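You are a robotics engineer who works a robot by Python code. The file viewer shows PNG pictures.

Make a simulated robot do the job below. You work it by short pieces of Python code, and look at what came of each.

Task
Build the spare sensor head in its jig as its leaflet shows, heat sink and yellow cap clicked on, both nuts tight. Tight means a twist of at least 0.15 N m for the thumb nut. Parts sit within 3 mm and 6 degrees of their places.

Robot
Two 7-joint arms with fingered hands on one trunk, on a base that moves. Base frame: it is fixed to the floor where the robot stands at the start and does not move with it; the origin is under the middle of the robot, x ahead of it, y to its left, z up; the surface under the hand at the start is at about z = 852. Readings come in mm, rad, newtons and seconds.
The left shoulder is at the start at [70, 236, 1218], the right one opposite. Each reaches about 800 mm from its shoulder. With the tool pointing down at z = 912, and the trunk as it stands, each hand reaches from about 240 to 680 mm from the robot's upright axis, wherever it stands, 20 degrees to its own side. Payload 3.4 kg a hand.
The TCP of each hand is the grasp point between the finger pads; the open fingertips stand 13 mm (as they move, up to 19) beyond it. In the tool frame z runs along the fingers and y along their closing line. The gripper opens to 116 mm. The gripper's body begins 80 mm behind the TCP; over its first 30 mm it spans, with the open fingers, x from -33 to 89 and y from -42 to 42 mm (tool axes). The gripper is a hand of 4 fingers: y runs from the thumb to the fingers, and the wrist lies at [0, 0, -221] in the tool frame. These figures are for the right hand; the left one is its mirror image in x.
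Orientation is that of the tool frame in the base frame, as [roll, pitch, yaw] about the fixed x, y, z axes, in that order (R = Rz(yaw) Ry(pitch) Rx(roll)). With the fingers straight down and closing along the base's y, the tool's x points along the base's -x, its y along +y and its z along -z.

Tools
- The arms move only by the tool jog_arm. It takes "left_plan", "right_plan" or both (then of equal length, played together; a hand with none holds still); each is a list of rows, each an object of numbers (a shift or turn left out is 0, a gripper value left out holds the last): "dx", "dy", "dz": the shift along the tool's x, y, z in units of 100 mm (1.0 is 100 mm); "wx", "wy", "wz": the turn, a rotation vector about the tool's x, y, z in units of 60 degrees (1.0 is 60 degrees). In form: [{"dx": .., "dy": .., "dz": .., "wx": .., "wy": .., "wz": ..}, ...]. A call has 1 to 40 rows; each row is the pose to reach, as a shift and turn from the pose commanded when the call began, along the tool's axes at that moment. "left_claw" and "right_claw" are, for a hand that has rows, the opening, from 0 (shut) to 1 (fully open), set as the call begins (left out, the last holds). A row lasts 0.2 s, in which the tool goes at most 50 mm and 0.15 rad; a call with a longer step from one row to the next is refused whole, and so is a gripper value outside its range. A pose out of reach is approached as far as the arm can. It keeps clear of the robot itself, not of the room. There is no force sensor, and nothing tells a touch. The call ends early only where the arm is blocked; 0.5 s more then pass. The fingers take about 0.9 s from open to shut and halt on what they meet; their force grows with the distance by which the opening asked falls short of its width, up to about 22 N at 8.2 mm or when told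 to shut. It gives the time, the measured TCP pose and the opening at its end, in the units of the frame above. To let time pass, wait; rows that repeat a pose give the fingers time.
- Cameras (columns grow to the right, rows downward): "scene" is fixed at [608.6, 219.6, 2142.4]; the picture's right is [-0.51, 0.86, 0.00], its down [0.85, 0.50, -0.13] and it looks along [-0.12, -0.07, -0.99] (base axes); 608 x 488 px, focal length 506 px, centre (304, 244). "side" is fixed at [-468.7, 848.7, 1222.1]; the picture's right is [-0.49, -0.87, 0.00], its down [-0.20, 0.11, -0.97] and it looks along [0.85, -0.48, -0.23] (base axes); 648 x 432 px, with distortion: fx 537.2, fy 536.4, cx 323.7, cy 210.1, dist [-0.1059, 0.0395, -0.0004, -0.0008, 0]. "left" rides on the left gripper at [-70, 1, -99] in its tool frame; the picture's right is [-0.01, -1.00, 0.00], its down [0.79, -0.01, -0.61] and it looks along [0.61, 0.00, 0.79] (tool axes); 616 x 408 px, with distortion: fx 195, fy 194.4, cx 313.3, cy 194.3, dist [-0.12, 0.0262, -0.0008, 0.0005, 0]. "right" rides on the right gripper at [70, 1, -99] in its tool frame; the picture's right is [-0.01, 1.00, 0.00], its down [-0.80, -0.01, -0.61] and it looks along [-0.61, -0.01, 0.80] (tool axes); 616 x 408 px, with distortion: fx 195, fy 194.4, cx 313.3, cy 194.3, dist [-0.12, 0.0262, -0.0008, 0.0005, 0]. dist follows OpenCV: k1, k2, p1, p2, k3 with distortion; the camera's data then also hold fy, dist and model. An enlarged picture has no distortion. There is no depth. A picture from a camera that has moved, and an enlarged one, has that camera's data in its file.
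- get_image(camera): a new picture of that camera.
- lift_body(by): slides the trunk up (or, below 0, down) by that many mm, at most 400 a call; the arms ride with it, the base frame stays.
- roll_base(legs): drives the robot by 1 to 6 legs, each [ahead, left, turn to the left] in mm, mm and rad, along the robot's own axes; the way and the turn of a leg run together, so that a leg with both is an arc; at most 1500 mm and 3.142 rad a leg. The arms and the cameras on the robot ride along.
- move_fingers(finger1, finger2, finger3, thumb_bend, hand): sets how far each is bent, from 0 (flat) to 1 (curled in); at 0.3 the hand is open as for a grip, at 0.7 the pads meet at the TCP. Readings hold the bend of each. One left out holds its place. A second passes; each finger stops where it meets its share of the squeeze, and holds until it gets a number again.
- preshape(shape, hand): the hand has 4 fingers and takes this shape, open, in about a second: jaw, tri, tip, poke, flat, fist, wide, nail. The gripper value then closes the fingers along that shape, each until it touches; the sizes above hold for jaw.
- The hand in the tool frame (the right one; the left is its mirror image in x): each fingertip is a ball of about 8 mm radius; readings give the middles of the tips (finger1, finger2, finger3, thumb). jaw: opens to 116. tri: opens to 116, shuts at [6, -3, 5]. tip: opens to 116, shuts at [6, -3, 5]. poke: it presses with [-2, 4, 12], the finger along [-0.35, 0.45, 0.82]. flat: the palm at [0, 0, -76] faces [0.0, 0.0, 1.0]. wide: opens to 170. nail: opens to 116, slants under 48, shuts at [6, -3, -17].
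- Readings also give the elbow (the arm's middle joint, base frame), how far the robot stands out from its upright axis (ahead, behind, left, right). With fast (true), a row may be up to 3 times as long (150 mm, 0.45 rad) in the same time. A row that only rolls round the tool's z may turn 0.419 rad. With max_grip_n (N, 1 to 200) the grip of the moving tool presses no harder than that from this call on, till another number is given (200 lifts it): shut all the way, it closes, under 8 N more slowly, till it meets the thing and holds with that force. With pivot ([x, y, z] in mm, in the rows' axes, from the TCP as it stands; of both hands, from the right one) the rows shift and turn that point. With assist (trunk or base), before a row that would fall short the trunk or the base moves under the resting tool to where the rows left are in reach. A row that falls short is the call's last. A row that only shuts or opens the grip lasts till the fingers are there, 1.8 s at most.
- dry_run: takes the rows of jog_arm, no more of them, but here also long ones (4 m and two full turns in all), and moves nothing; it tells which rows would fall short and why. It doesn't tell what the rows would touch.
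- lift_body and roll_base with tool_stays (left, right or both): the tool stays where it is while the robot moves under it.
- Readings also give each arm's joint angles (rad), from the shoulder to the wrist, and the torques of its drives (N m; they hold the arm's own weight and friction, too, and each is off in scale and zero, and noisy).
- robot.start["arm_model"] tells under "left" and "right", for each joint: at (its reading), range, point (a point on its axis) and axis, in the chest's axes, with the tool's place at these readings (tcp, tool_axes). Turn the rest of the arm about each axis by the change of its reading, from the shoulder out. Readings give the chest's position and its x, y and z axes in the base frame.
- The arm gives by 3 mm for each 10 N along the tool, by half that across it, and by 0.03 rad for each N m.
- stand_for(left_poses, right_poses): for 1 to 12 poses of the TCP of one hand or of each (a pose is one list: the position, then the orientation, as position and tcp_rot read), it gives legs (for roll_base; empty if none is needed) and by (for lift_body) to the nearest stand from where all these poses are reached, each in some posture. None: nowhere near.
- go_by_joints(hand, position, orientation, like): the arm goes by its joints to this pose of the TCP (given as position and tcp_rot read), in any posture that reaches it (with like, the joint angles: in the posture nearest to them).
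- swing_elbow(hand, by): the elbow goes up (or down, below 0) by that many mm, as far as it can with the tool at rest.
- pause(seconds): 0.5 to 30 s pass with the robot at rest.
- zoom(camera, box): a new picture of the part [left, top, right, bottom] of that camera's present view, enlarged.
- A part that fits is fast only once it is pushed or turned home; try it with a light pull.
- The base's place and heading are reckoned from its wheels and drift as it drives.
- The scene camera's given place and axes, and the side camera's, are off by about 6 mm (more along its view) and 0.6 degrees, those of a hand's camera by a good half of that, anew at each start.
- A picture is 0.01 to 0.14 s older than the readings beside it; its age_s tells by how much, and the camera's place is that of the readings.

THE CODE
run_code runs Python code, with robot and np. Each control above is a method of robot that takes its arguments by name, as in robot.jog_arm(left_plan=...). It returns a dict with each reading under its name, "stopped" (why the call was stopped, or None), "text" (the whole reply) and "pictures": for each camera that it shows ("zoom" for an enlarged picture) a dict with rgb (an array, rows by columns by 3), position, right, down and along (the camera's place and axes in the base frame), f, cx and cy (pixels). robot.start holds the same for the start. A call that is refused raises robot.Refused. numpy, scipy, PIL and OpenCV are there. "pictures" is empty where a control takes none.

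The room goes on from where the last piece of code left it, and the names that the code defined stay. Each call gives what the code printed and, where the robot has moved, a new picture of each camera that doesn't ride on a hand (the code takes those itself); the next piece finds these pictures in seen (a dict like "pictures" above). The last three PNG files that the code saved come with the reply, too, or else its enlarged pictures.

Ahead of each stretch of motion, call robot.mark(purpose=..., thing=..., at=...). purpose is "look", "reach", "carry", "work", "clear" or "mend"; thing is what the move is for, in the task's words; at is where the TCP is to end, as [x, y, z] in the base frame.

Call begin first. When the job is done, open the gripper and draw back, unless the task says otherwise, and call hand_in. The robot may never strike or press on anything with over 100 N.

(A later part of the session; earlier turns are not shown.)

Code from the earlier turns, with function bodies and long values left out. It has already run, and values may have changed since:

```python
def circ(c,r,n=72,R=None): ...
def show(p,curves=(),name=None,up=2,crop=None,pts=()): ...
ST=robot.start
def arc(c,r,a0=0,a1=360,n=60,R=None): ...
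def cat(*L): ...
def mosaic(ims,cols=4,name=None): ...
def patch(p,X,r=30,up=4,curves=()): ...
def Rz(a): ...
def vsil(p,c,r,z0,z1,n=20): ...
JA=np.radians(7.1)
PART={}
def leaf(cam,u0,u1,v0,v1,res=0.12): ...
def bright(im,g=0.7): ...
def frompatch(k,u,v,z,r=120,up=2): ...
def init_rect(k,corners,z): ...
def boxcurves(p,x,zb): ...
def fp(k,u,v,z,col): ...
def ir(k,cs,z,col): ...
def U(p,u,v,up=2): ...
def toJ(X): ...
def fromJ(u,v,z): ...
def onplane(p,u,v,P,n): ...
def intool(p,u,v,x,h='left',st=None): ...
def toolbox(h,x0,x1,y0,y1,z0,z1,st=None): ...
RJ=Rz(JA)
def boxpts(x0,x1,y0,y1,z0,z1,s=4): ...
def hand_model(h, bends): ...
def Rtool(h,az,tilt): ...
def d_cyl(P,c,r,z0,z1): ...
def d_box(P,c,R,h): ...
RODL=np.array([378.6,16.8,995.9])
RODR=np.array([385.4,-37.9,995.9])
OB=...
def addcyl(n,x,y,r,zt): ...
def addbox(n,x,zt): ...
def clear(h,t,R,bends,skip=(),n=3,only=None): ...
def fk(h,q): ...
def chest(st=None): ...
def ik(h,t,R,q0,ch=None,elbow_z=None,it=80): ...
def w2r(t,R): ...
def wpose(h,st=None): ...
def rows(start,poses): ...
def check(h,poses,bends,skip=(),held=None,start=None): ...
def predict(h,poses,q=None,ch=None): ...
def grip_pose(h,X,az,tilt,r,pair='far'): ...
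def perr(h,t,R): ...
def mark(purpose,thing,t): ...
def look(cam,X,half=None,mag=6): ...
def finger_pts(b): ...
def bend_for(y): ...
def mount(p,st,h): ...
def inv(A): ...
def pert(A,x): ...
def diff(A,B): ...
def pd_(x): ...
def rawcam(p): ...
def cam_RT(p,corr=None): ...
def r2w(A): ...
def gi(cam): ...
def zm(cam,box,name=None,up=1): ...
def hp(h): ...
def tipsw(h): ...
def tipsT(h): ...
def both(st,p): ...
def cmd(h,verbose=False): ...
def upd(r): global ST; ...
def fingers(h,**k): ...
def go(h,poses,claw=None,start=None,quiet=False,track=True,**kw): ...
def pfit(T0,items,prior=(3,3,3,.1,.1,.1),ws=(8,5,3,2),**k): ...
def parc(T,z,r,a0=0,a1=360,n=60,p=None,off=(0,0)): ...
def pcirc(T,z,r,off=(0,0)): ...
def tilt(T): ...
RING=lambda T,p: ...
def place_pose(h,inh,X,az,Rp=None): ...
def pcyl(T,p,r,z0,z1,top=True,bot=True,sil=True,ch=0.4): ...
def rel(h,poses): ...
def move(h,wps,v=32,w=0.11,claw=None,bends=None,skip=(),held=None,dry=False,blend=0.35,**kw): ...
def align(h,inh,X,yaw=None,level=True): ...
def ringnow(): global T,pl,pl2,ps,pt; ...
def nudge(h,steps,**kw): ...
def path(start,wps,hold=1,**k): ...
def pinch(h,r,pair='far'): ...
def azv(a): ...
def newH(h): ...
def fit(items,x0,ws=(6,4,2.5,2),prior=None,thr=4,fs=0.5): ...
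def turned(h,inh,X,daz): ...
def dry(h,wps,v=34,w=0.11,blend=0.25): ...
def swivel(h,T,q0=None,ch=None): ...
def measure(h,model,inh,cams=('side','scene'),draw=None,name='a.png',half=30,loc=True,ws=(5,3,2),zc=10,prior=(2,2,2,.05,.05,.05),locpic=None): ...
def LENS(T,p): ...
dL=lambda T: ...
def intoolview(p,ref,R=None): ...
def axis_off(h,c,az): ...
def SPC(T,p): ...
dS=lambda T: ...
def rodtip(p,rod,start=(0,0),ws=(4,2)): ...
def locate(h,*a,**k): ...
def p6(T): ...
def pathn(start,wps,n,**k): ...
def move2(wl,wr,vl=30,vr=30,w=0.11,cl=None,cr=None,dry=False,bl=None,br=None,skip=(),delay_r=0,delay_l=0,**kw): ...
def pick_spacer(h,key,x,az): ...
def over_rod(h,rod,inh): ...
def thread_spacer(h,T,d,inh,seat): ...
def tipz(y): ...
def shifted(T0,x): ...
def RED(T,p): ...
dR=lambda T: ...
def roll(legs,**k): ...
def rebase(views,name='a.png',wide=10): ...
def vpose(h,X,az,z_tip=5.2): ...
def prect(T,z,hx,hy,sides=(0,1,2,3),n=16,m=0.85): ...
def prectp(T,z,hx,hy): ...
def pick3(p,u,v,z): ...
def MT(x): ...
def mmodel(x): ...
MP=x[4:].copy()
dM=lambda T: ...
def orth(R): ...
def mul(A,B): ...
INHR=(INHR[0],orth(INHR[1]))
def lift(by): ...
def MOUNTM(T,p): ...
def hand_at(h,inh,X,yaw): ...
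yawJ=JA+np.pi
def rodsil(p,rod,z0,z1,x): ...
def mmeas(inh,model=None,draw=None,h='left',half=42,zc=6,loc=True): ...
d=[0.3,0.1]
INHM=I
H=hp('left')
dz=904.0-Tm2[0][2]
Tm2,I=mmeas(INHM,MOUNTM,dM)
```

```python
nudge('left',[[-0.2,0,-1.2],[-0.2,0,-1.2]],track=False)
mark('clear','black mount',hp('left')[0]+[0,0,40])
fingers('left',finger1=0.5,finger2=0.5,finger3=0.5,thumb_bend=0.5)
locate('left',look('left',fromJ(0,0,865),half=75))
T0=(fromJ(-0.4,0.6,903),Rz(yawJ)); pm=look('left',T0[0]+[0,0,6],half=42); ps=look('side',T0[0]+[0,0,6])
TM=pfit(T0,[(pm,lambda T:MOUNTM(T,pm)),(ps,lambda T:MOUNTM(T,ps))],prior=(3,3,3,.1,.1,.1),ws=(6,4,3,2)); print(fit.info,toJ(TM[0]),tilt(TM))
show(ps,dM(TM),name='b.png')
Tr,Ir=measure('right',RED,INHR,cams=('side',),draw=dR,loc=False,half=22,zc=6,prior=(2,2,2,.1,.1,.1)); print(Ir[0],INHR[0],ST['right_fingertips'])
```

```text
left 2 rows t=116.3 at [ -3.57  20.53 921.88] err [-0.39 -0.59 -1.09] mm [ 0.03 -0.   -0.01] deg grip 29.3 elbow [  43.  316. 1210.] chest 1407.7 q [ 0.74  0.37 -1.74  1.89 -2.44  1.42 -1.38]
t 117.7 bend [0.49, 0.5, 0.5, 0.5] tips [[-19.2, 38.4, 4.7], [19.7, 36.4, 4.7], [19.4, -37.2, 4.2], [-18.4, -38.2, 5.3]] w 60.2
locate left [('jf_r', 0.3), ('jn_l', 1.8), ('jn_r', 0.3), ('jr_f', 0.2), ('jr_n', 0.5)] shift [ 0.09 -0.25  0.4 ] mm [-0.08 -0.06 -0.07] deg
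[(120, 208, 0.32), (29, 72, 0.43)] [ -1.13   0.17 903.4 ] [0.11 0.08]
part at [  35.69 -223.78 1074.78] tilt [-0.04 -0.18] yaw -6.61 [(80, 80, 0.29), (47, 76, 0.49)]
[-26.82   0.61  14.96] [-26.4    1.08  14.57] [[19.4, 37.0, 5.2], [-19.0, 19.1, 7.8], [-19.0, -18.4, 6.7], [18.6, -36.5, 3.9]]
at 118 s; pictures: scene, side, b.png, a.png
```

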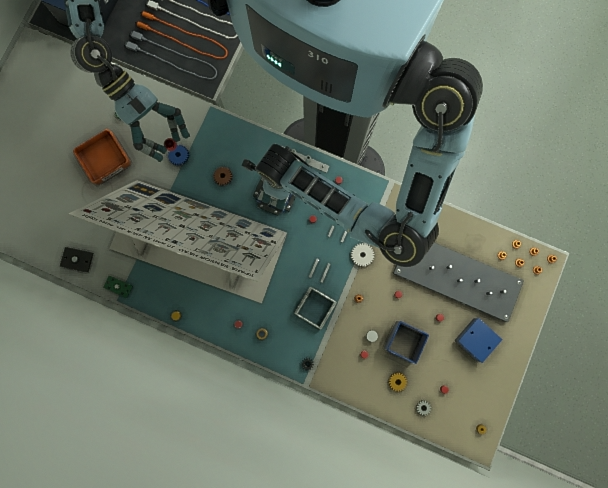

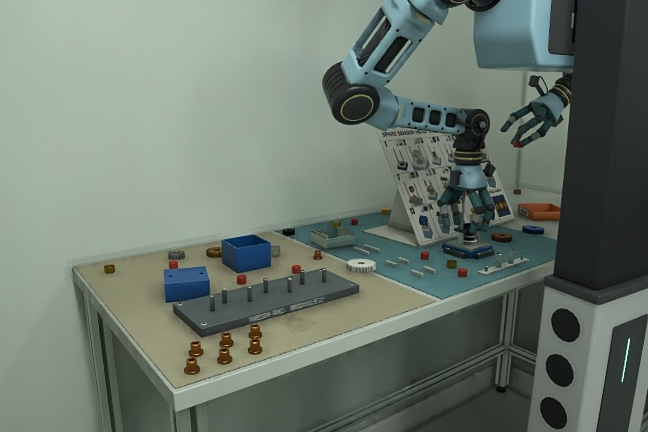

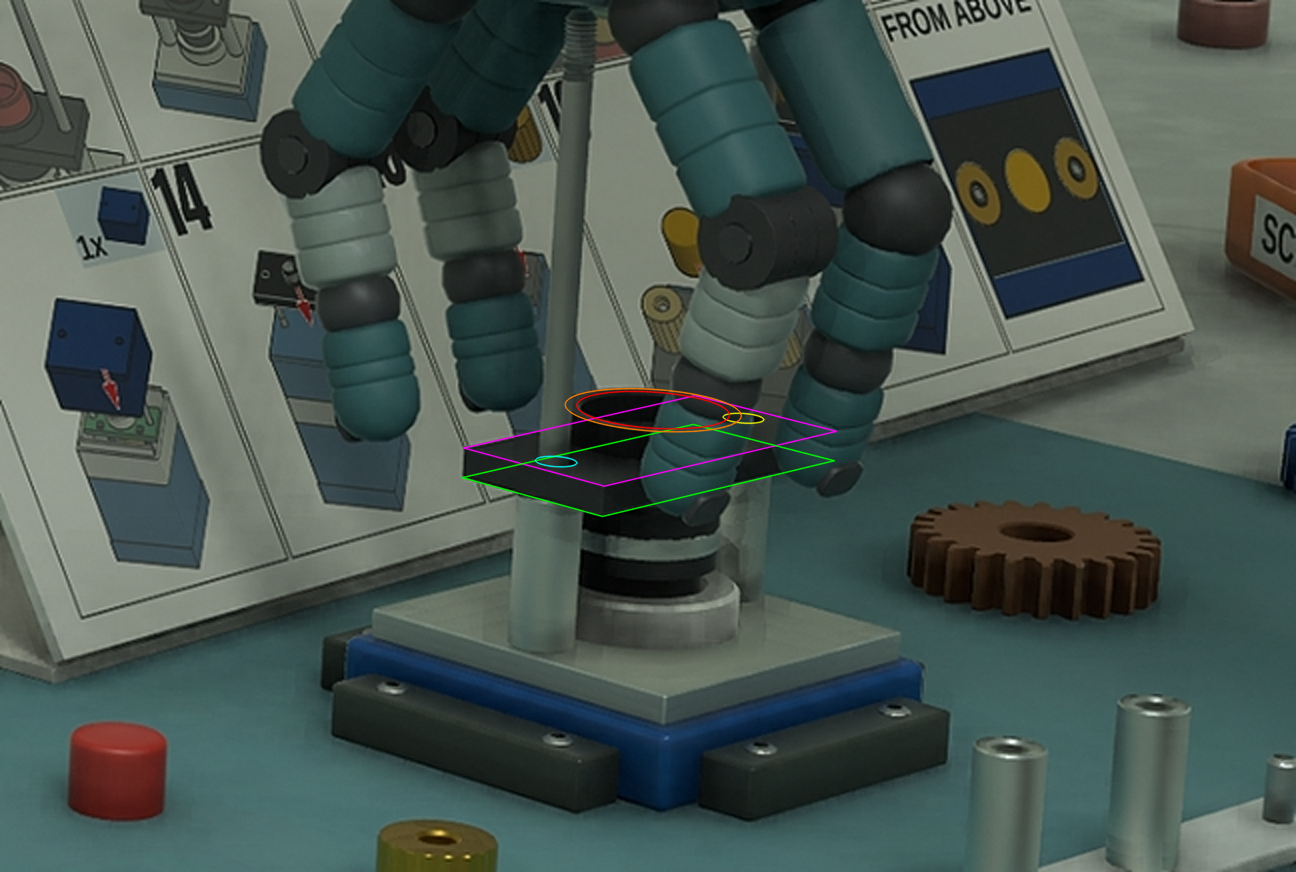

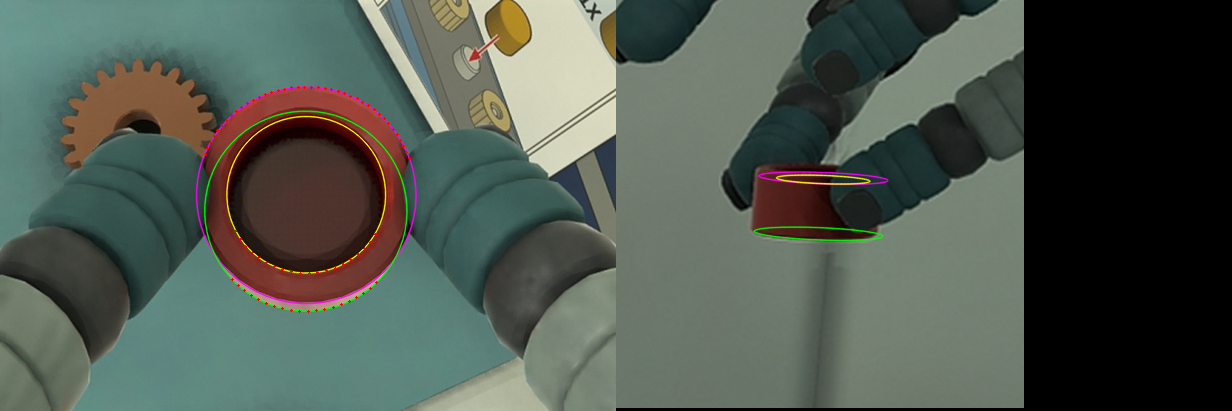

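```python
INHR=Ir
OB['mount']=lambda P:np.minimum(d_box(P,TM[0]+[0,0,3],Rz(JA),np.array([17,34,3])),d_cyl(P,TM[0][:2],16.35,903,915))
B=PART['brass']; print(B,toJ(B[:3]))
for tl in (35,45,52):
  for az in (125,140,155,170):
    g=grip_pose('left',np.r_[B[:2],863.5],az,tl,12.9)
    q,e,pts=predict('left',path(hp('left'),[(fromJ(0,200,1000),hp('left')[1]),g]))
    print(tl,az,q.round(2),round(e,1),clear('left',*g,[.5]*4,skip=('brass','table'),n=2))
H=hp('right'); print('right az',np.degrees(np.arctan2(-H[1][1,2],-H[1][0,2])-JA))
```

```text
[710.02 147.08 868.98  12.88 857.17] [344.94 115.83 868.98]
35 125 [ 0.81  0.45 -1.4   0.88 -1.57  0.47 -2.26] 0.0 [(18.2, 'o2', [-19.0, -37.0, 5.0]), (30.7, 'stand', [19.0, -42.0, -10.0])]
35 140 [ 0.8   0.48 -1.45  1.01 -2.13  0.41 -1.46] 0.0 [(14.4, 'o2', [-19.0, -37.0, 5.0]), (32.5, 'stand', [19.0, -44.0, -16.0])]
35 155 [ 0.73  0.46 -1.36  1.08 -2.6   0.54 -0.88] 0.0 [(15.3, 'o2', [-19.0, -37.0, 5.0]), (27.6, 'leaflet', [-0.0, 0.0, -221.0])]
35 170 [ 0.7   0.4  -1.32  1.08 -2.84  0.71 -0.5 ] 0.0 [(-1.9, 'leaflet', [-0.0, 0.0, -221.0]), (12.8, 'o2', [19.0, -37.0, 5.0])]
45 125 [ 0.69  0.49 -1.27  0.89 -1.22  0.37 -2.71] 0.0 [(24.8, 'o2', [-19.0, -37.0, 5.0]), (29.4, 'stand', [19.0, -42.0, -10.0])]
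45 140 [ 0.73  0.54 -1.45  1.06 -2.34  0.18 -1.29] 0.0 [(20.3, 'o2', [-19.0, -37.0, 5.0]), (28.9, 'stand', [19.0, -46.0, -23.0])]
45 155 [ 0.25  0.23 -0.51  1.14 -2.84  0.49 -1.49] 7.2 [(20.0, 'o2', [-19.0, -37.0, 5.0]), (29.6, 'frame', [50.0, 10.0, -92.0])]
45 170 [ 1.27  0.17 -2.55  1.15 -2.84  0.63  0.84] 47.7 [(1.1, 'leaflet', [-0.0, 0.0, -221.0]), (12.9, 'o2', [19.0, -37.0, 5.0])]
52 125 [ 0.45  0.36 -0.69  0.84 -1.42  0.54 -2.98] 1.5 [(23.3, 'frame', [50.0, -10.0, -92.0]), (28.3, 'stand', [19.0, -43.0, -13.0])]
52 140 [ 0.62  0.54 -1.33  1.04 -2.56  0.04 -1.18] 0.0 [(17.2, 'frame', [50.0, -10.0, -92.0]), (24.4, 'o2', [-19.0, -37.0, 5.0])]
52 155 [ 0.18  0.18 -0.41  1.13 -2.84  0.32 -1.62] 1.1 [(17.6, 'frame', [50.0, 10.0, -92.0]), (20.3, 'o2', [19.0, -37.0, 5.0])]
52 170 [ 0.18 -0.38  0.55  1.18 -2.84  0.34 -2.51] 96.0 [(5.3, 'leaflet', [-0.0, 0.0, -221.0]), (13.0, 'o2', [19.0, -37.0, 5.0])]
right az -113.6795907743084
at 118 s; pictures: none, as the robot has not moved
```

```python
HL=hp('left'); HR=hp('right')
gB=grip_pose('left',np.r_[B[:2],863.5],135,40,12.9); preB=(gB[0]+[0,0,24],gB[1])
wl=[(HL[0]+[0,0,32],HL[1]),(fromJ(5,130,975),HL[1]),(fromJ(200,210,985),Rtool('left',125,28)),(gB[0]+RJ@[-25,20,70],gB[1]),preB]
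def lev(h,inh,X,daz):
    t,R=align(h,inh,X); R=Rz(np.radians(daz))@R; return np.array(X,float)-R@inh[0],R
c=TM[0].copy()
h1=lev('right',INHR,np.r_[c[:2],1012],13); h2=lev('right',INHR,np.r_[c[:2],975],13); h3=lev('right',INHR,np.r_[c[:2],921],13)
wr=[(h1[0]+RJ@[5,-30,15],h1[1]),h1,h3]
move2(wl,wr,dry=True,bl=[.5]*4,br=[.5,.62,.62,.5],skip=('table',),delay_r=5)
```

```text
L clear [(5.9, 'rodL', 0, [8.0, 2.0, -77.0]), (10.8, 'mount', 0, [-19.0, 37.0, 5.0]), (14.4, 'rodR', 0, [-33.0, 2.0, -77.0])]
R clear [(10.5, 'mount', 18, [-19.0, 20.0, 5.0]), (13.7, 'rodR', 15, [-19.0, 28.0, -9.0]), (22.9, 'rodL', 15, [-19.0, -20.0, 5.0])]
23 hands apart 133 every row is in reach
left fingertips at the last pose, as now bent (base frame): [[756.0, 160.0, 913.0], [732.0, 177.0, 889.0], [686.0, 119.0, 890.0], [708.0, 101.0, 913.0]]
right fingertips at the last pose, as now bent (base frame): [[419.0, 12.0, 964.0], [400.0, -9.0, 933.0], [363.0, -7.0, 933.0], [346.0, 16.0, 964.0]]
left [ 0.83  0.58 -1.51  1.13 -2.01  0.31 -1.59] 0.0 elbow [  55.  367. 1246.]
right [ 0.77  0.86 -1.91  2.02 -2.65  0.21 -1.48] 0.2 elbow [ -89. -411. 1258.]
at 118 s; pictures: scene, side
```

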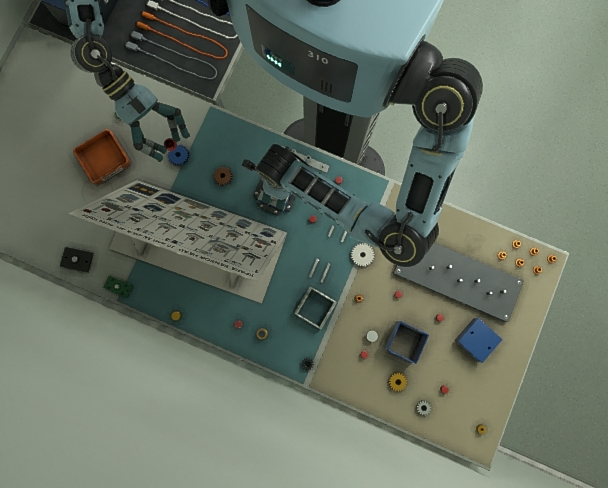

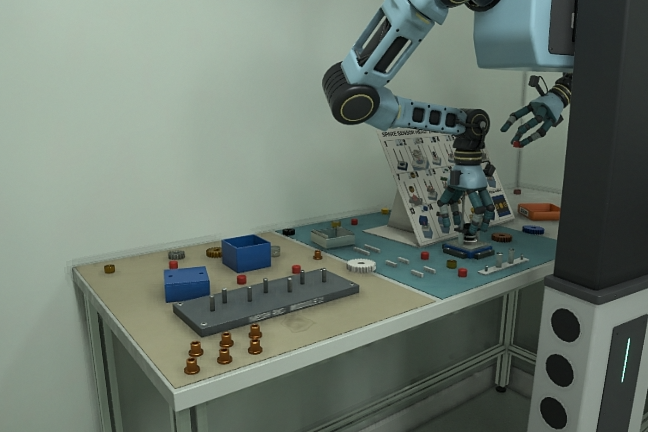

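```python
mark('carry','red cup',h3[0])
h3=lev('right',INHR,np.r_[c[:2],923],13); wr=[(h1[0]+RJ@[5,-30,15],h1[1]),h1,h3]
move2(wl,wr,vl=30,vr=24,delay_r=5)
locate('right',look('right',fromJ(0,0,865),half=70))
T0=mul(hp('right'),INHR); pr=look('right',T0[0]+[0,0,6],half=30); ps=look('side',T0[0]+[0,0,0])
def RED2(T,p,h):
    if p['cam']=='side': return pcyl(T,p,13.1,0,h)
    return cat(parc(T,h-.5,13.1,110,250,40,p),parc(T,0.3,13.1,-45,45,20,p),parc(T,h-.8,9.5,-60,60,20,p))
x=fit([(p,lambda x,p=p:RED2(pert(T0,x[:6]),p,x[6])) for p in (pr,ps)],[0,0,0,0,0,0,13.5],ws=(8,5,3,2),prior=(2,2,2,.1,.1,.1,2)); Tr=pert(T0,x[:6]); print(x,fit.info,toJ(Tr[0]),tilt(Tr)); HRED=x[6]
dR=lambda T:[pcirc(T,HRED-.5,13.1),pcirc(T,.3,13.1),pcirc(T,HRED-.8,9.5)]
show(pr,dR(Tr)+dM(TM),name='a.png'); show(ps,dR(Tr)+dM(TM)[4:],name='b.png');
```

```text
left 23 rows t=123.4 at [350.41 109.01 904.54] err [-1.66 -0.22 -1.11] mm [0.   0.22 0.34] deg grip 59.5 elbow [  52.  374. 1243.] chest 1407.9 q [ 0.81  0.59 -1.48  1.16 -2.08  0.34 -1.53]
right 23 rows t=123.4 at [  0.3    7.79 953.73] err [0.13 0.94 0.54] mm [ 0.17 -0.16  0.01] deg grip 58.3 elbow [-103. -410. 1252.] chest 1407.9 q [ 0.69  0.89 -1.82  2.04 -2.54  0.24 -1.64]
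locate right [('jf_l', 0.2), ('jn_r', 0.1), ('jr_f', 0.2), ('jr_n', 0.3)] shift [-0.14  0.62 -0.08] mm [-0.    0.02 -0.08] deg
[-0.04 -0.27 -0.56  0.01  0.    0.   14.38] [(79, 80, 0.2), (43, 76, 0.44)] [ -0.18   2.39 922.92] [-0.   -0.48]
at 123 s; pictures: scene, side, a.png, b.png
```

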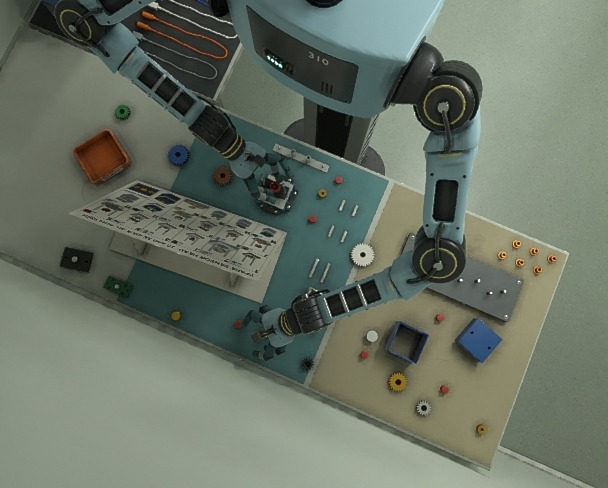

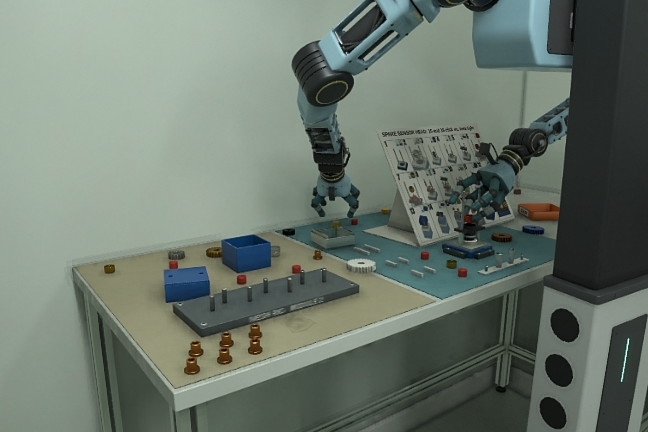

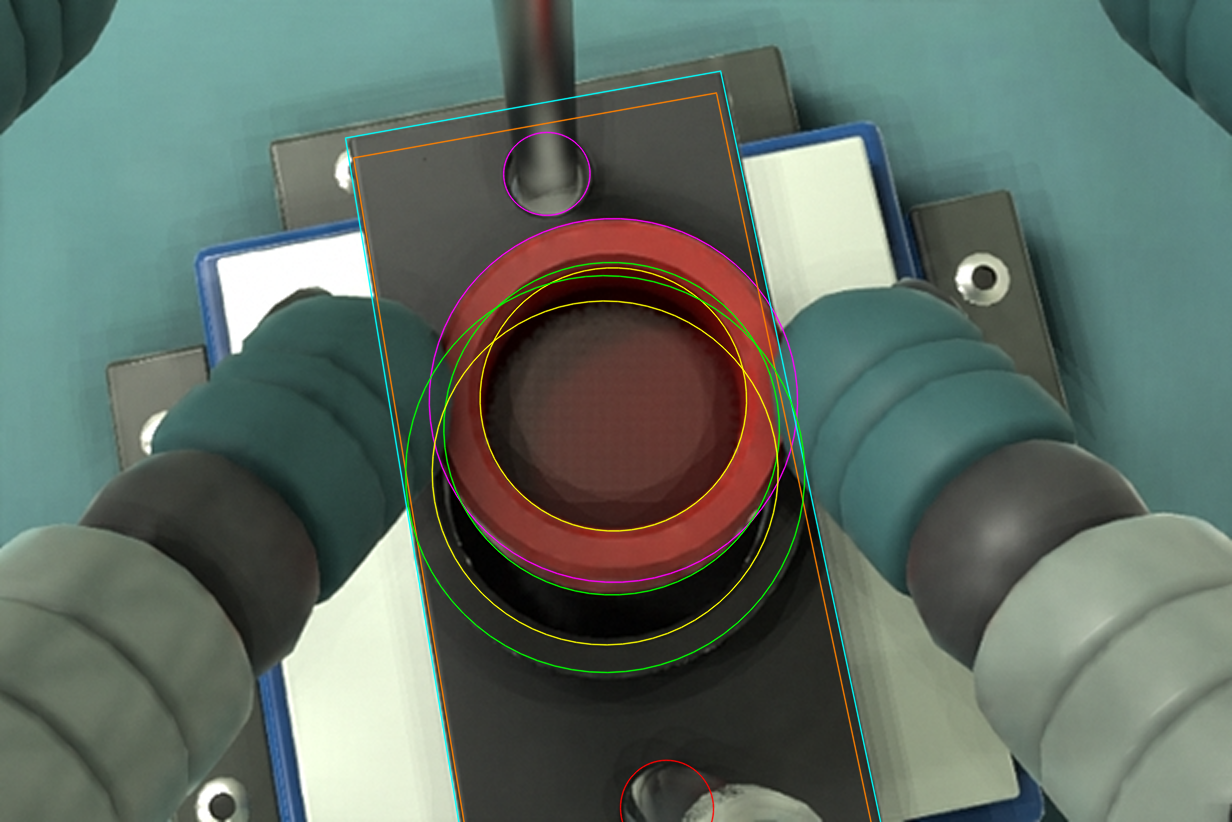

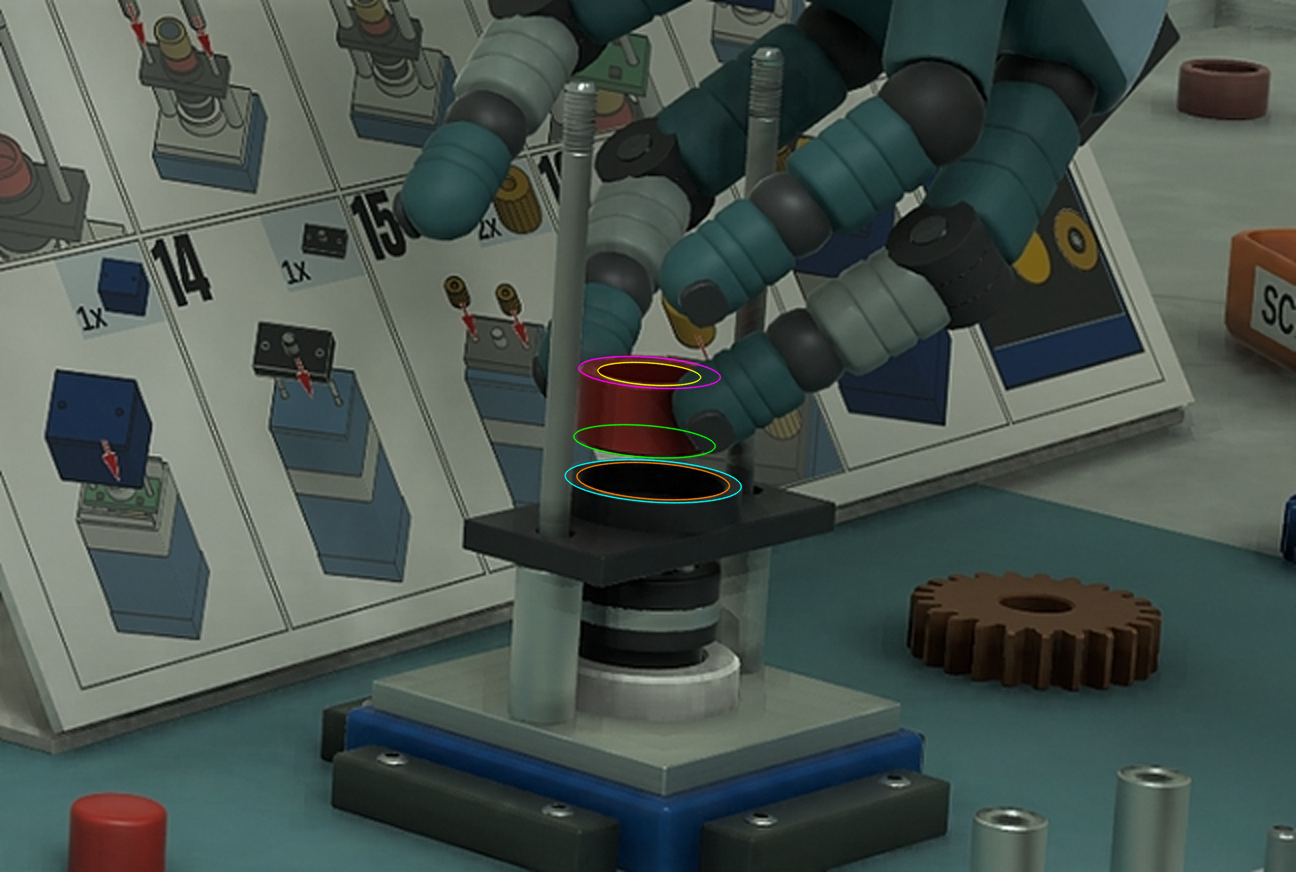

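```python
RED=lambda T,p:RED2(T,p,HRED)
def mountfit(p,T0):
    t,hx,hy,rh,hc,ro,ri=MP
    f=lambda T:cat(parc(T,t+hc,ro,-55,55,30,p),parc(T,t+hc,ri,-55,55,30,p),parc(T,t,rh,off=(0,-27.5),n=24),prect(T,t,hx,hy,sides=(0,1,2,3),n=24))
    T=pfit(T0,[(p,f)],prior=(2,2,.3,.003,.003,.02),ws=(6,4,2)); print('mount',fit.info,toJ(T[0])); return T
INHR=mul(inv(hp('right')),Tr)
Tm_=mountfit(pr,TM); d=RJ.T@(Tm_[0]-Tr[0]); print(d)
d=d[:2]*0.85
nudge('right',[[*(d*.6),-2],[*d,-4.5],[*d,-6],[*d,-6]])
def redmeas():
    locate('right',look('right',fromJ(0,0,865),half=70))
    T0=mul(hp('right'),INHR); pr=look('right',T0[0]+[0,0,6],half=30); ps=look('side',T0[0])
    Tr=pfit(T0,[(p,lambda T,p=p:RED(T,p)) for p in (pr,)],prior=(1,1,.5,.02,.02,.1),ws=(5,3,2)); print(fit.info,toJ(Tr[0]),tilt(Tr),ST['right_joint torques'])
    Tm_=mountfit(pr,TM); print('needed',RJ.T@(Tm_[0]-Tr[0]))
    show(pr,dR(Tr)+dM(Tm_),name='a.png'); show(ps,dR(Tr)+dM(Tm_)[4:],name='b.png'); return Tr,Tm_
Tr,Tm_=redmeas()
```

```text
mount [(102, 180, 0.38)] [ -1.    -0.02 903.6 ]
[ -0.82  -2.41 -19.33]
right 4 rows t=124.2 at [ -0.74   4.6  947.82] err [-0.21 -1.07  0.22] mm [ 0.04 -0.08 -0.08] deg grip 58.3 elbow [-104. -407. 1253.] chest 1407.9 q [ 0.69  0.89 -1.83  2.02 -2.53  0.22 -1.65]
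locate right [('jf_l', 0.1), ('jn_l', 0.4), ('jn_r', 0.3), ('jr_f', 0.4), ('jr_n', 0.2)] shift [ 0.57  1.41 -0.08] mm [-0.   -0.03  0.  ] deg
[(78, 80, 0.21)] [ -0.38  -0.05 916.54] [-0.34 -0.51] [6.22, 2.6, 3.01, 4.52, -0.07, -0.72, -0.09]
mount [(95, 180, 0.42)] [ -1.06   0.05 903.65]
needed [ -0.68   0.1  -12.89]
at 124 s; pictures: scene, side, a.png, b.png
```

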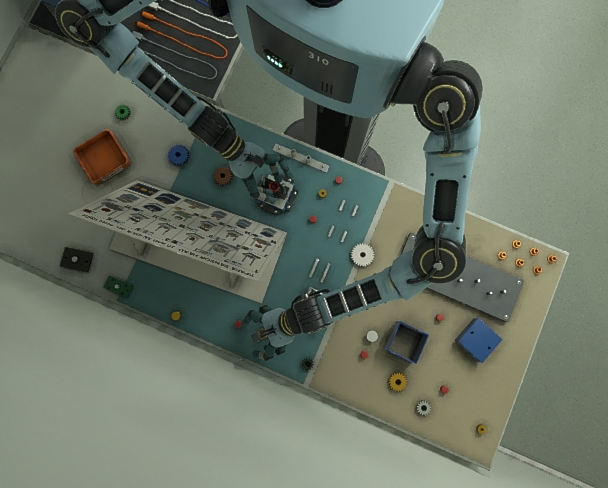

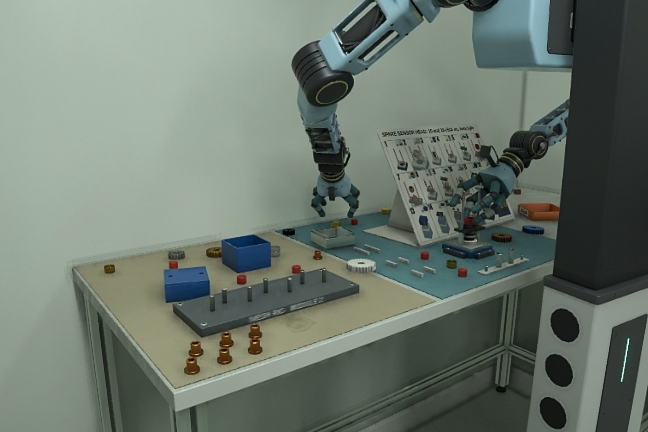

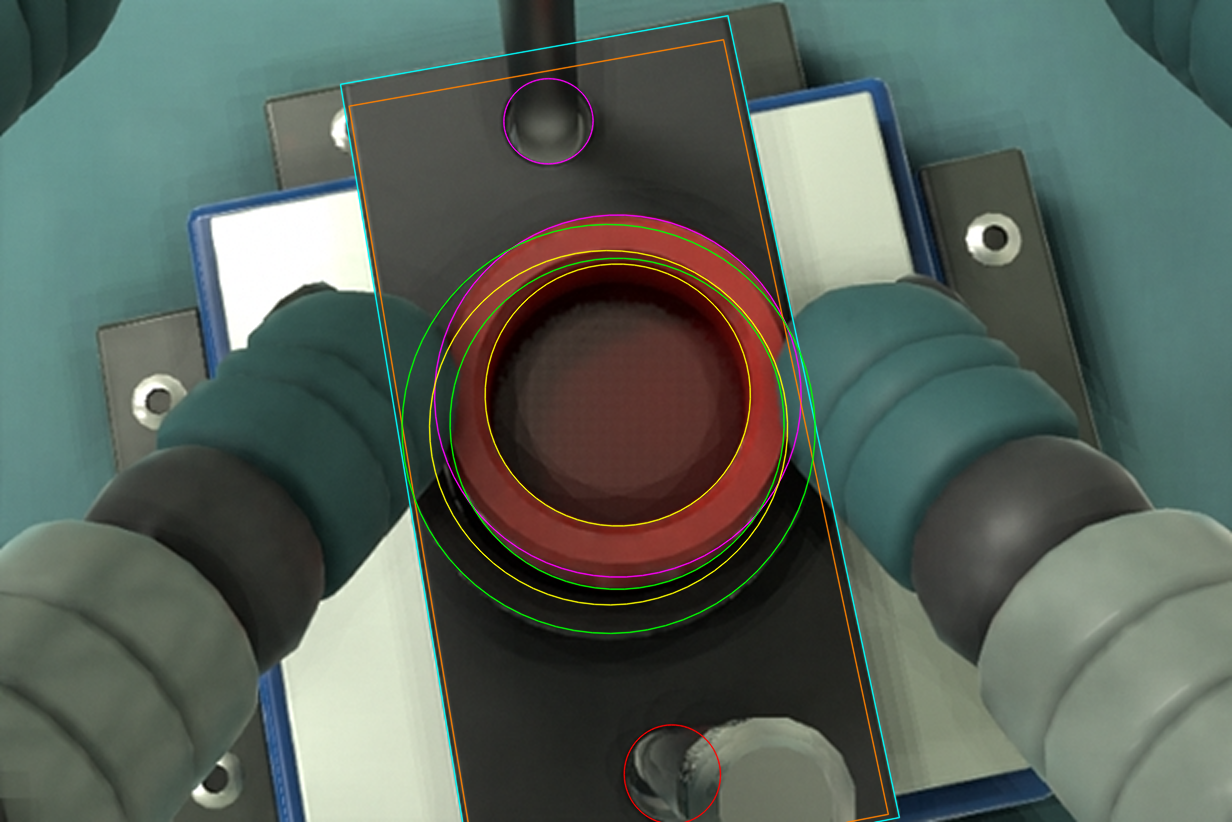

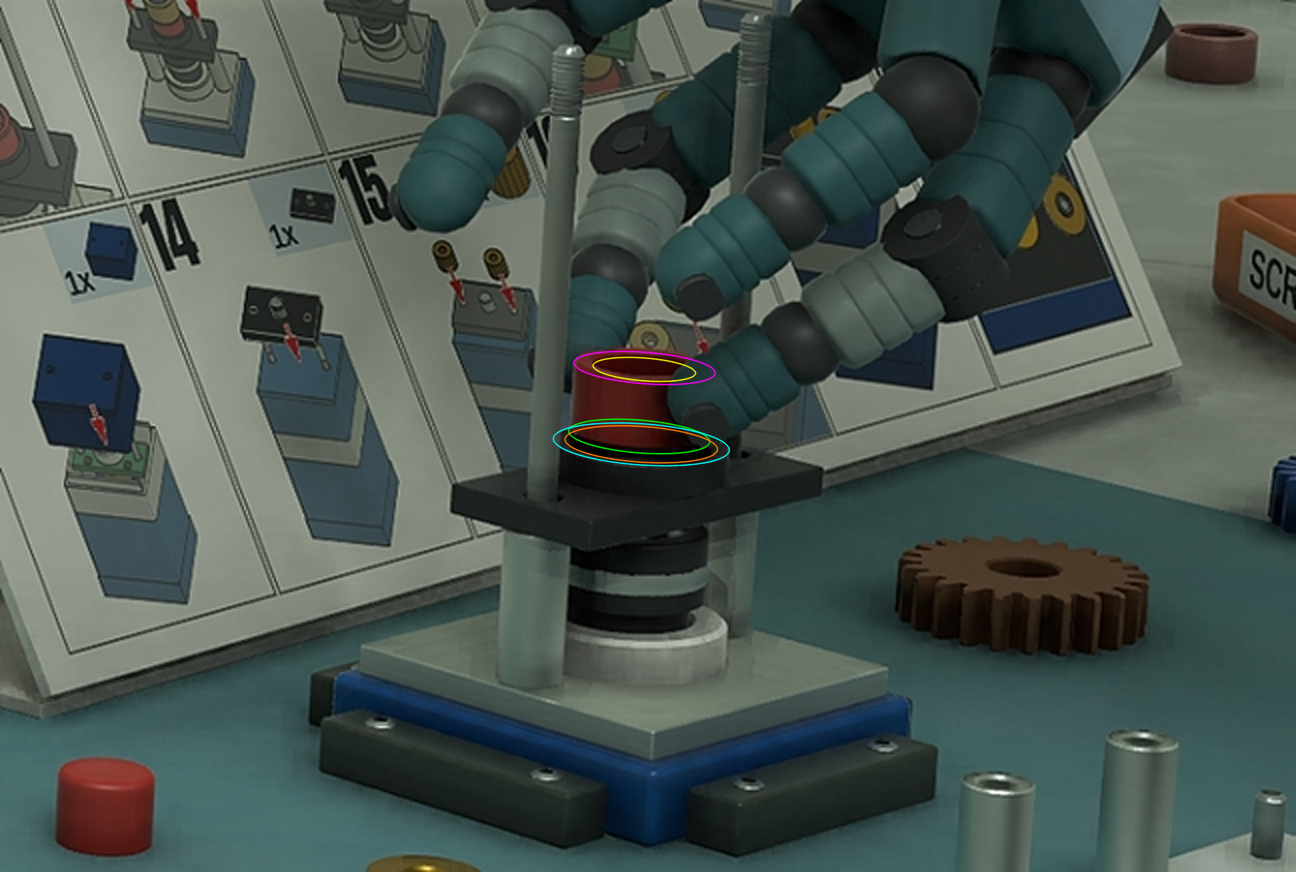

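```python
nudge('right',[[-0.6,0.1,-0.7],[-0.6,0.1,-2.2],[-0.6,0.1,-3.8],[-0.6,0.1,-3.8]],track=False)
Tr,Tm_=redmeas()
```

```text
right 4 rows t=125.2 at [ -1.35   5.03 943.51] err [-0.49 -0.9  -0.36] mm [-0.   -0.03  0.07] deg grip 58.3 elbow [-103. -408. 1252.] chest 1407.9 q [ 0.68  0.88 -1.83  2.   -2.54  0.21 -1.65]
locate right [('jf_l', 0.2), ('jn_l', 0.1), ('jn_r', 0.1), ('jr_f', 0.2), ('jr_n', 0.4)] shift [0.13 1.21 0.02] mm [ 0.02 -0.   -0.06] deg
[(78, 80, 0.25)] [ -1.43   0.27 912.42] [-0.42 -0.75] [5.21, 2.74, 3.01, 4.51, -0.13, -0.7, -0.11]
mount [(95, 180, 0.39)] [ -1.05  -0.04 903.58]
needed [ 0.38 -0.31 -8.85]
at 125 s; pictures: scene, side, a.png, b.png
```

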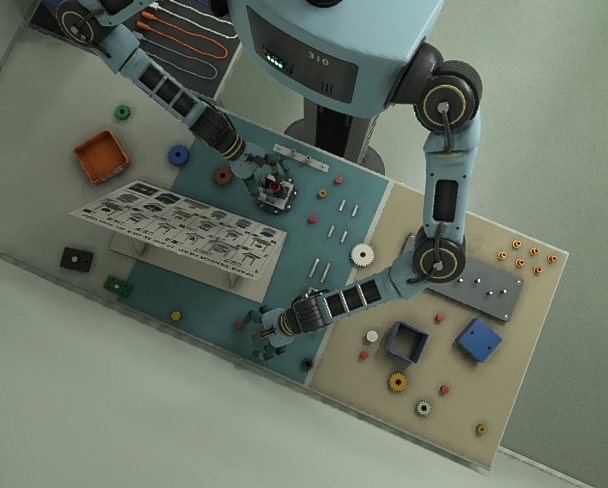

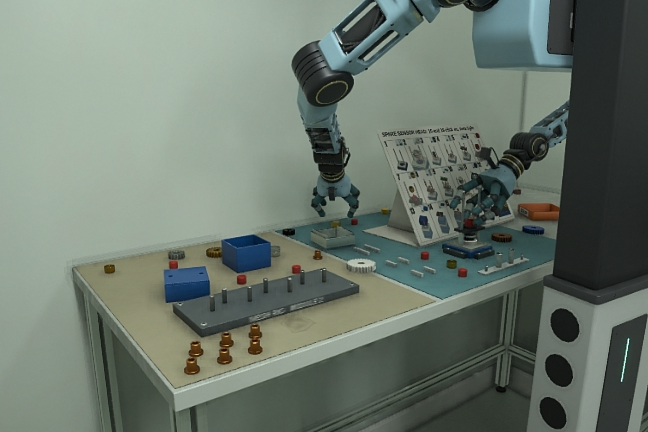

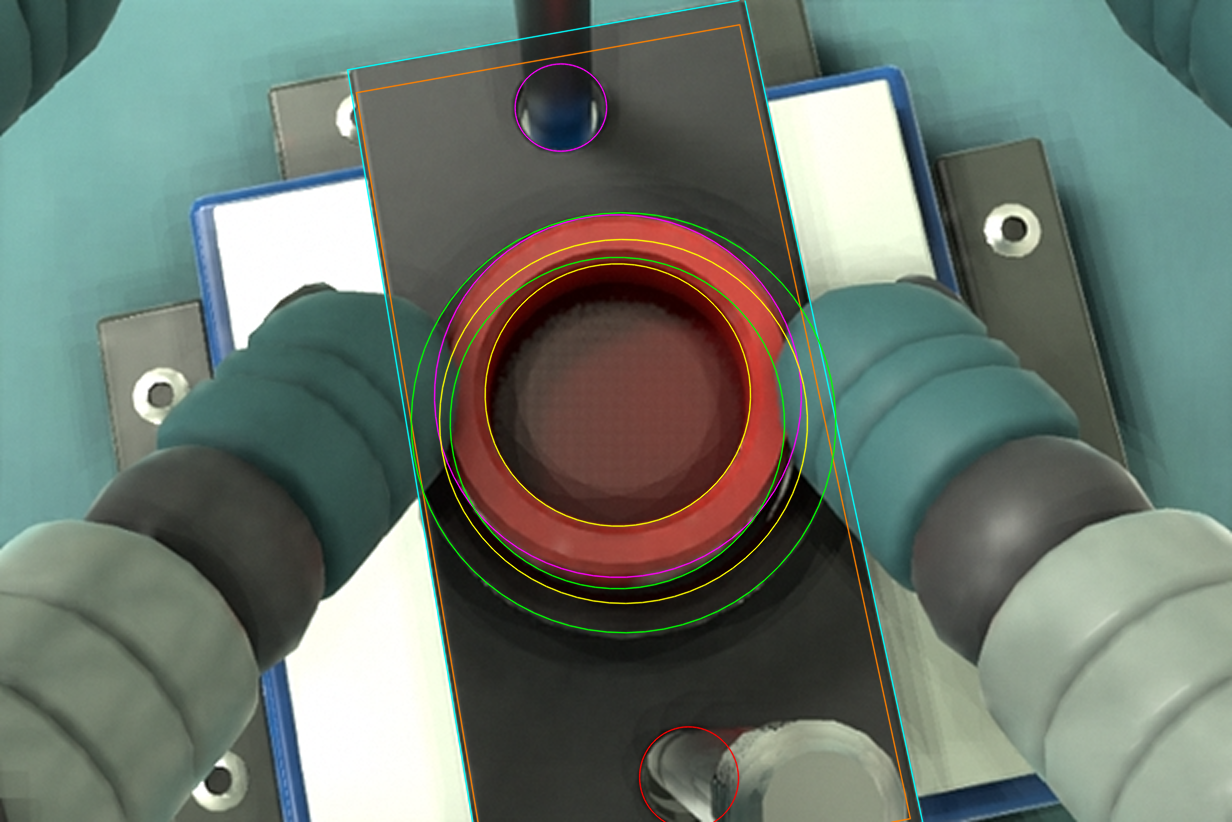

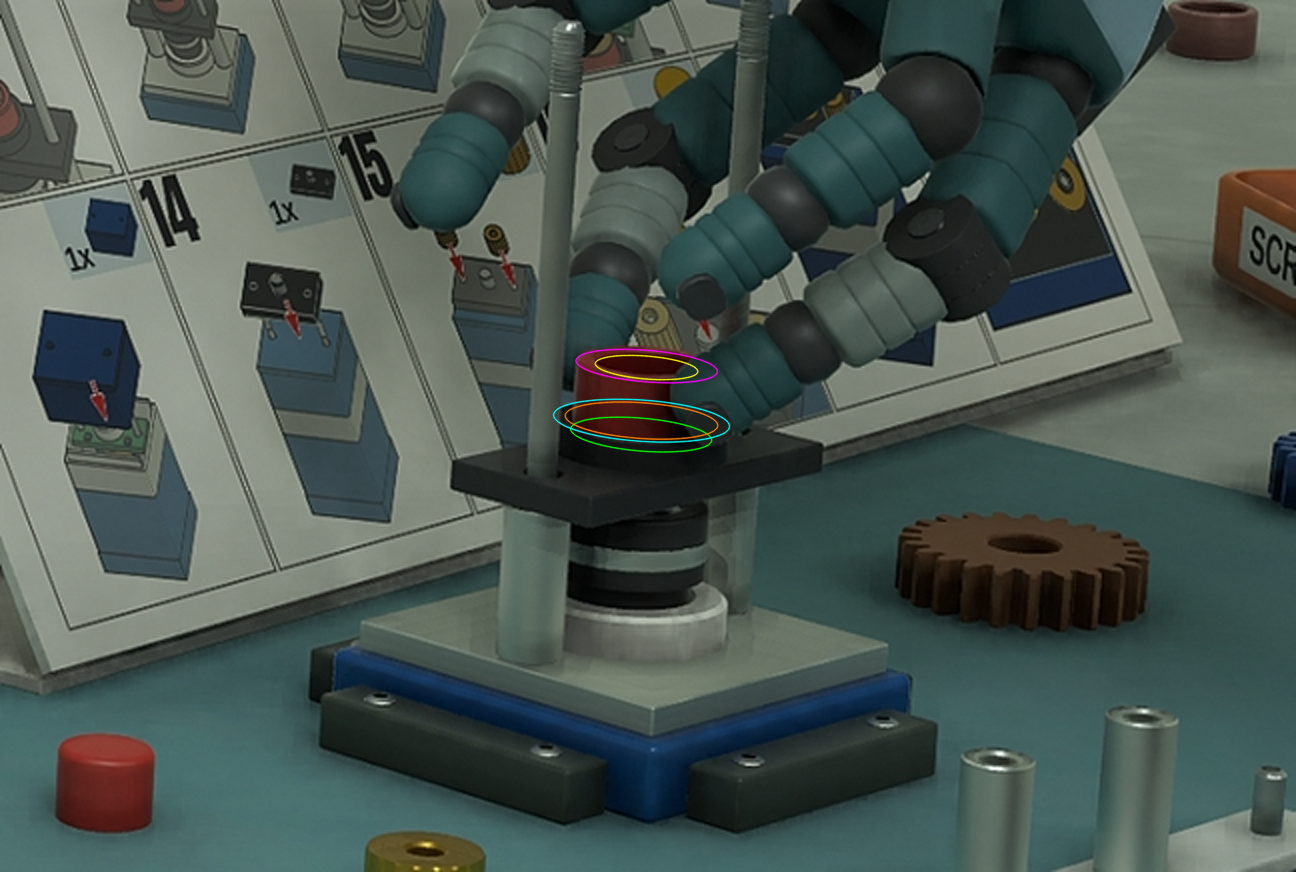

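```python
mark('clear','red cup',hp('right')[0])
fingers('right',finger2=0.53,finger3=0.53)
locate('right',look('right',fromJ(0,0,865),half=70))
T0=(np.r_[Tm_[0][:2],909.4],np.eye(3)); pr=look('right',T0[0]+[0,0,6],half=30); ps=look('side',T0[0])
f=lambda T,p: cat(parc(T,HRED-.5,13.1,n=40),parc(T,HRED-.8,9.5,n=40)) if p['cam']!='side' else cat(parc(T,HRED-.4,12.9,100,260,30,p),parc(T,HRED-.8,9.5,n=30))
TRED=pfit(T0,[(p,lambda T,p=p:f(T,p)) for p in (pr,ps)],prior=(1,1,2,.1,.1,.1),ws=(6,4,2)); print(fit.info,toJ(TRED[0]),tilt(TRED))
mosaic([show(pr,dR(TRED),up=1),patch(ps,T0[0],r=102,up=2,curves=dR(TRED)[::2])],2,'a.png')
gi('left'); pb=look('left',B[:3]-[0,0,6],half=32)
x=fit([(pb,lambda x:cat(arc([x[0],x[1],x[2]-.4],12.88,n=60)))],B[:3],ws=(14,8,4,2),prior=[5,5,1]); print(x,fit.info,toJ(x))
show(pb,[circ([x[0],x[1],x[2]-.4],12.88),circ([x[0],x[1],x[2]-11.8],12.88)],name='b.png'); xB=x
```

```text
t 126.2 bend [0.5, 0.53, 0.53, 0.5] tips [[19.4, 37.0, 5.2], [-19.0, 33.0, 4.6], [-18.9, -32.9, 5.7], [18.6, -36.5, 3.9]] w 58.3
locate right [('jf_l', 0.3), ('jl_n', 1.4), ('jn_r', 0.5), ('jr_f', 0.2), ('jr_n', 0.5)] shift [ 0.14  1.27 -0.41] mm [-0.06 -0.06 -0.11] deg
[(69, 80, 0.5), (52, 60, 0.44)] [ -1.14   0.   909.07] [ 1.2  -1.64]
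[709.1  146.92 869.76] [(60, 60, 0.2)] [344.   115.79 869.76]
at 126 s; pictures: scene, side, a.png, b.png
```

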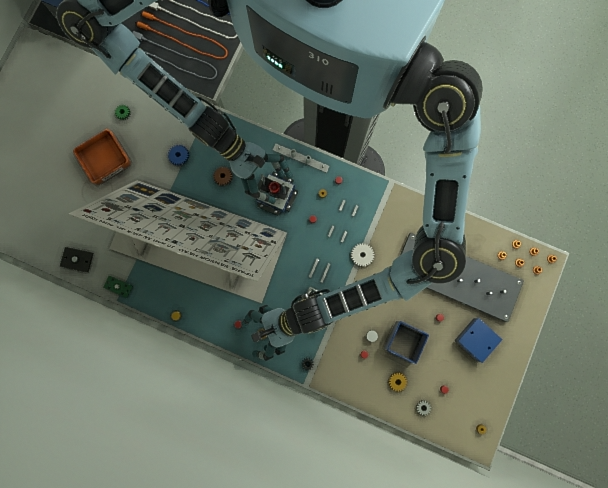

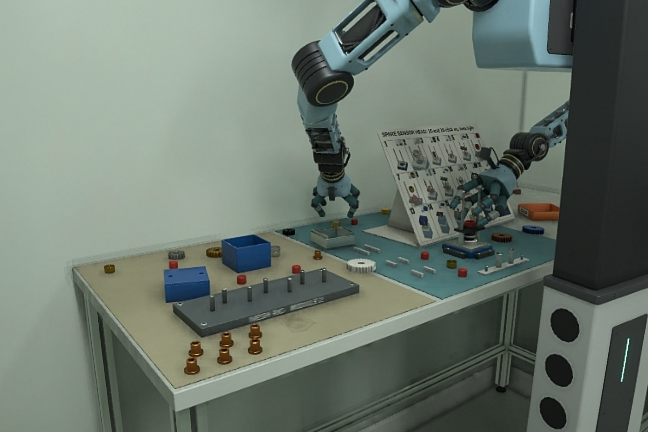

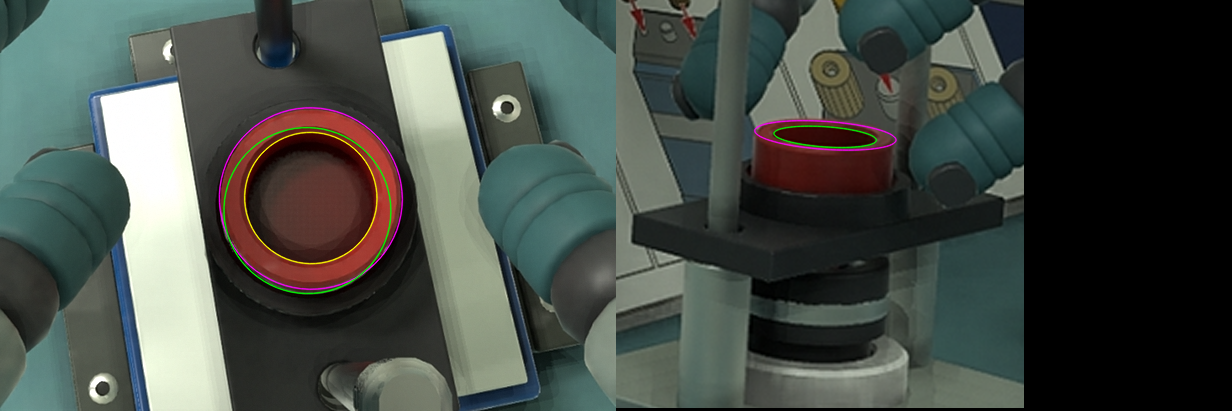

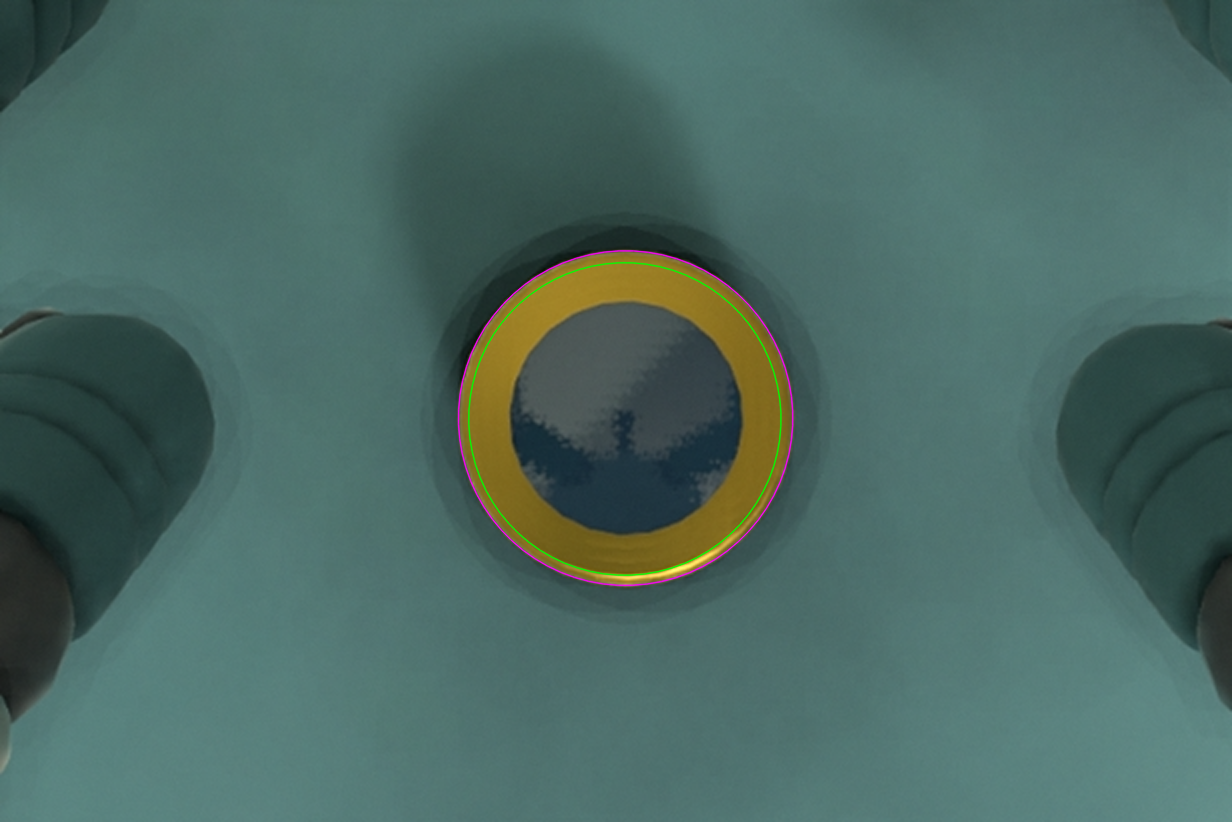

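```python
OB['red']=lambda P:d_cyl(P,TRED[0][:2],13.1,909,923.5)
HR=hp('right'); S2=PART['sp2']; S3=PART['sp3']; print(S2,toJ(S2[:3]),S3,toJ(S3[:3]))
gS=grip_pose('right',np.r_[S2[:2],879.3],-97,40,6.1); preS=(gS[0]+[0,0,22],gS[1])
wr=[(HR[0]+azv(-100)*45+[0,0,18],HR[1]),(HR[0]+azv(-100)*75+RJ@[-30,0,20],HR[1]),(gS[0]+RJ@[5,-25,50],gS[1]),preS]
gB=grip_pose('left',np.r_[xB[:2],863.8],135,40,12.9)
move2([gB],wr,vl=10,vr=26,dry=True,bl=[.5]*4,br=[.5,.53,.53,.5],skip=('table',))
```

```text
[267.64 -23.79 884.73   6.17 855.74] [-115.17    0.95  884.73] [262.45  18.03 884.96   6.21 855.7 ] [-115.16   43.1   884.96]
L clear [(15.5, 'brass', 3, [19.0, 37.0, 5.0]), (18.7, 'o2', 4, [-19.0, -37.0, 5.0]), (29.6, 'stand', 4, [19.0, -44.0, -16.0])]
R clear [(9.7, 'rodR', 4, [19.0, 37.0, 5.0]), (11.1, 'red', 0, [-19.0, 33.0, 5.0]), (11.2, 'mount', 0, [-19.0, 33.0, 5.0])]
13 hands apart 245 every row is in reach
left fingertips at the last pose, as now bent (base frame): [[756.0, 159.0, 890.0], [733.0, 177.0, 866.0], [687.0, 120.0, 866.0], [709.0, 102.0, 890.0]]
right fingertips at the last pose, as now bent (base frame): [[305.0, 5.0, 928.0], [301.0, -24.0, 904.0], [236.0, -24.0, 904.0], [232.0, 4.0, 929.0]]
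left [ 0.81  0.52 -1.52  1.02 -1.9   0.26 -1.7 ] 0.0 elbow [  55.  353. 1236.]
right [ 0.09  0.89 -1.48  2.11 -2.84  0.55 -1.77] 0.0 elbow [-199. -400. 1213.]
at 126 s; pictures: scene, side
```

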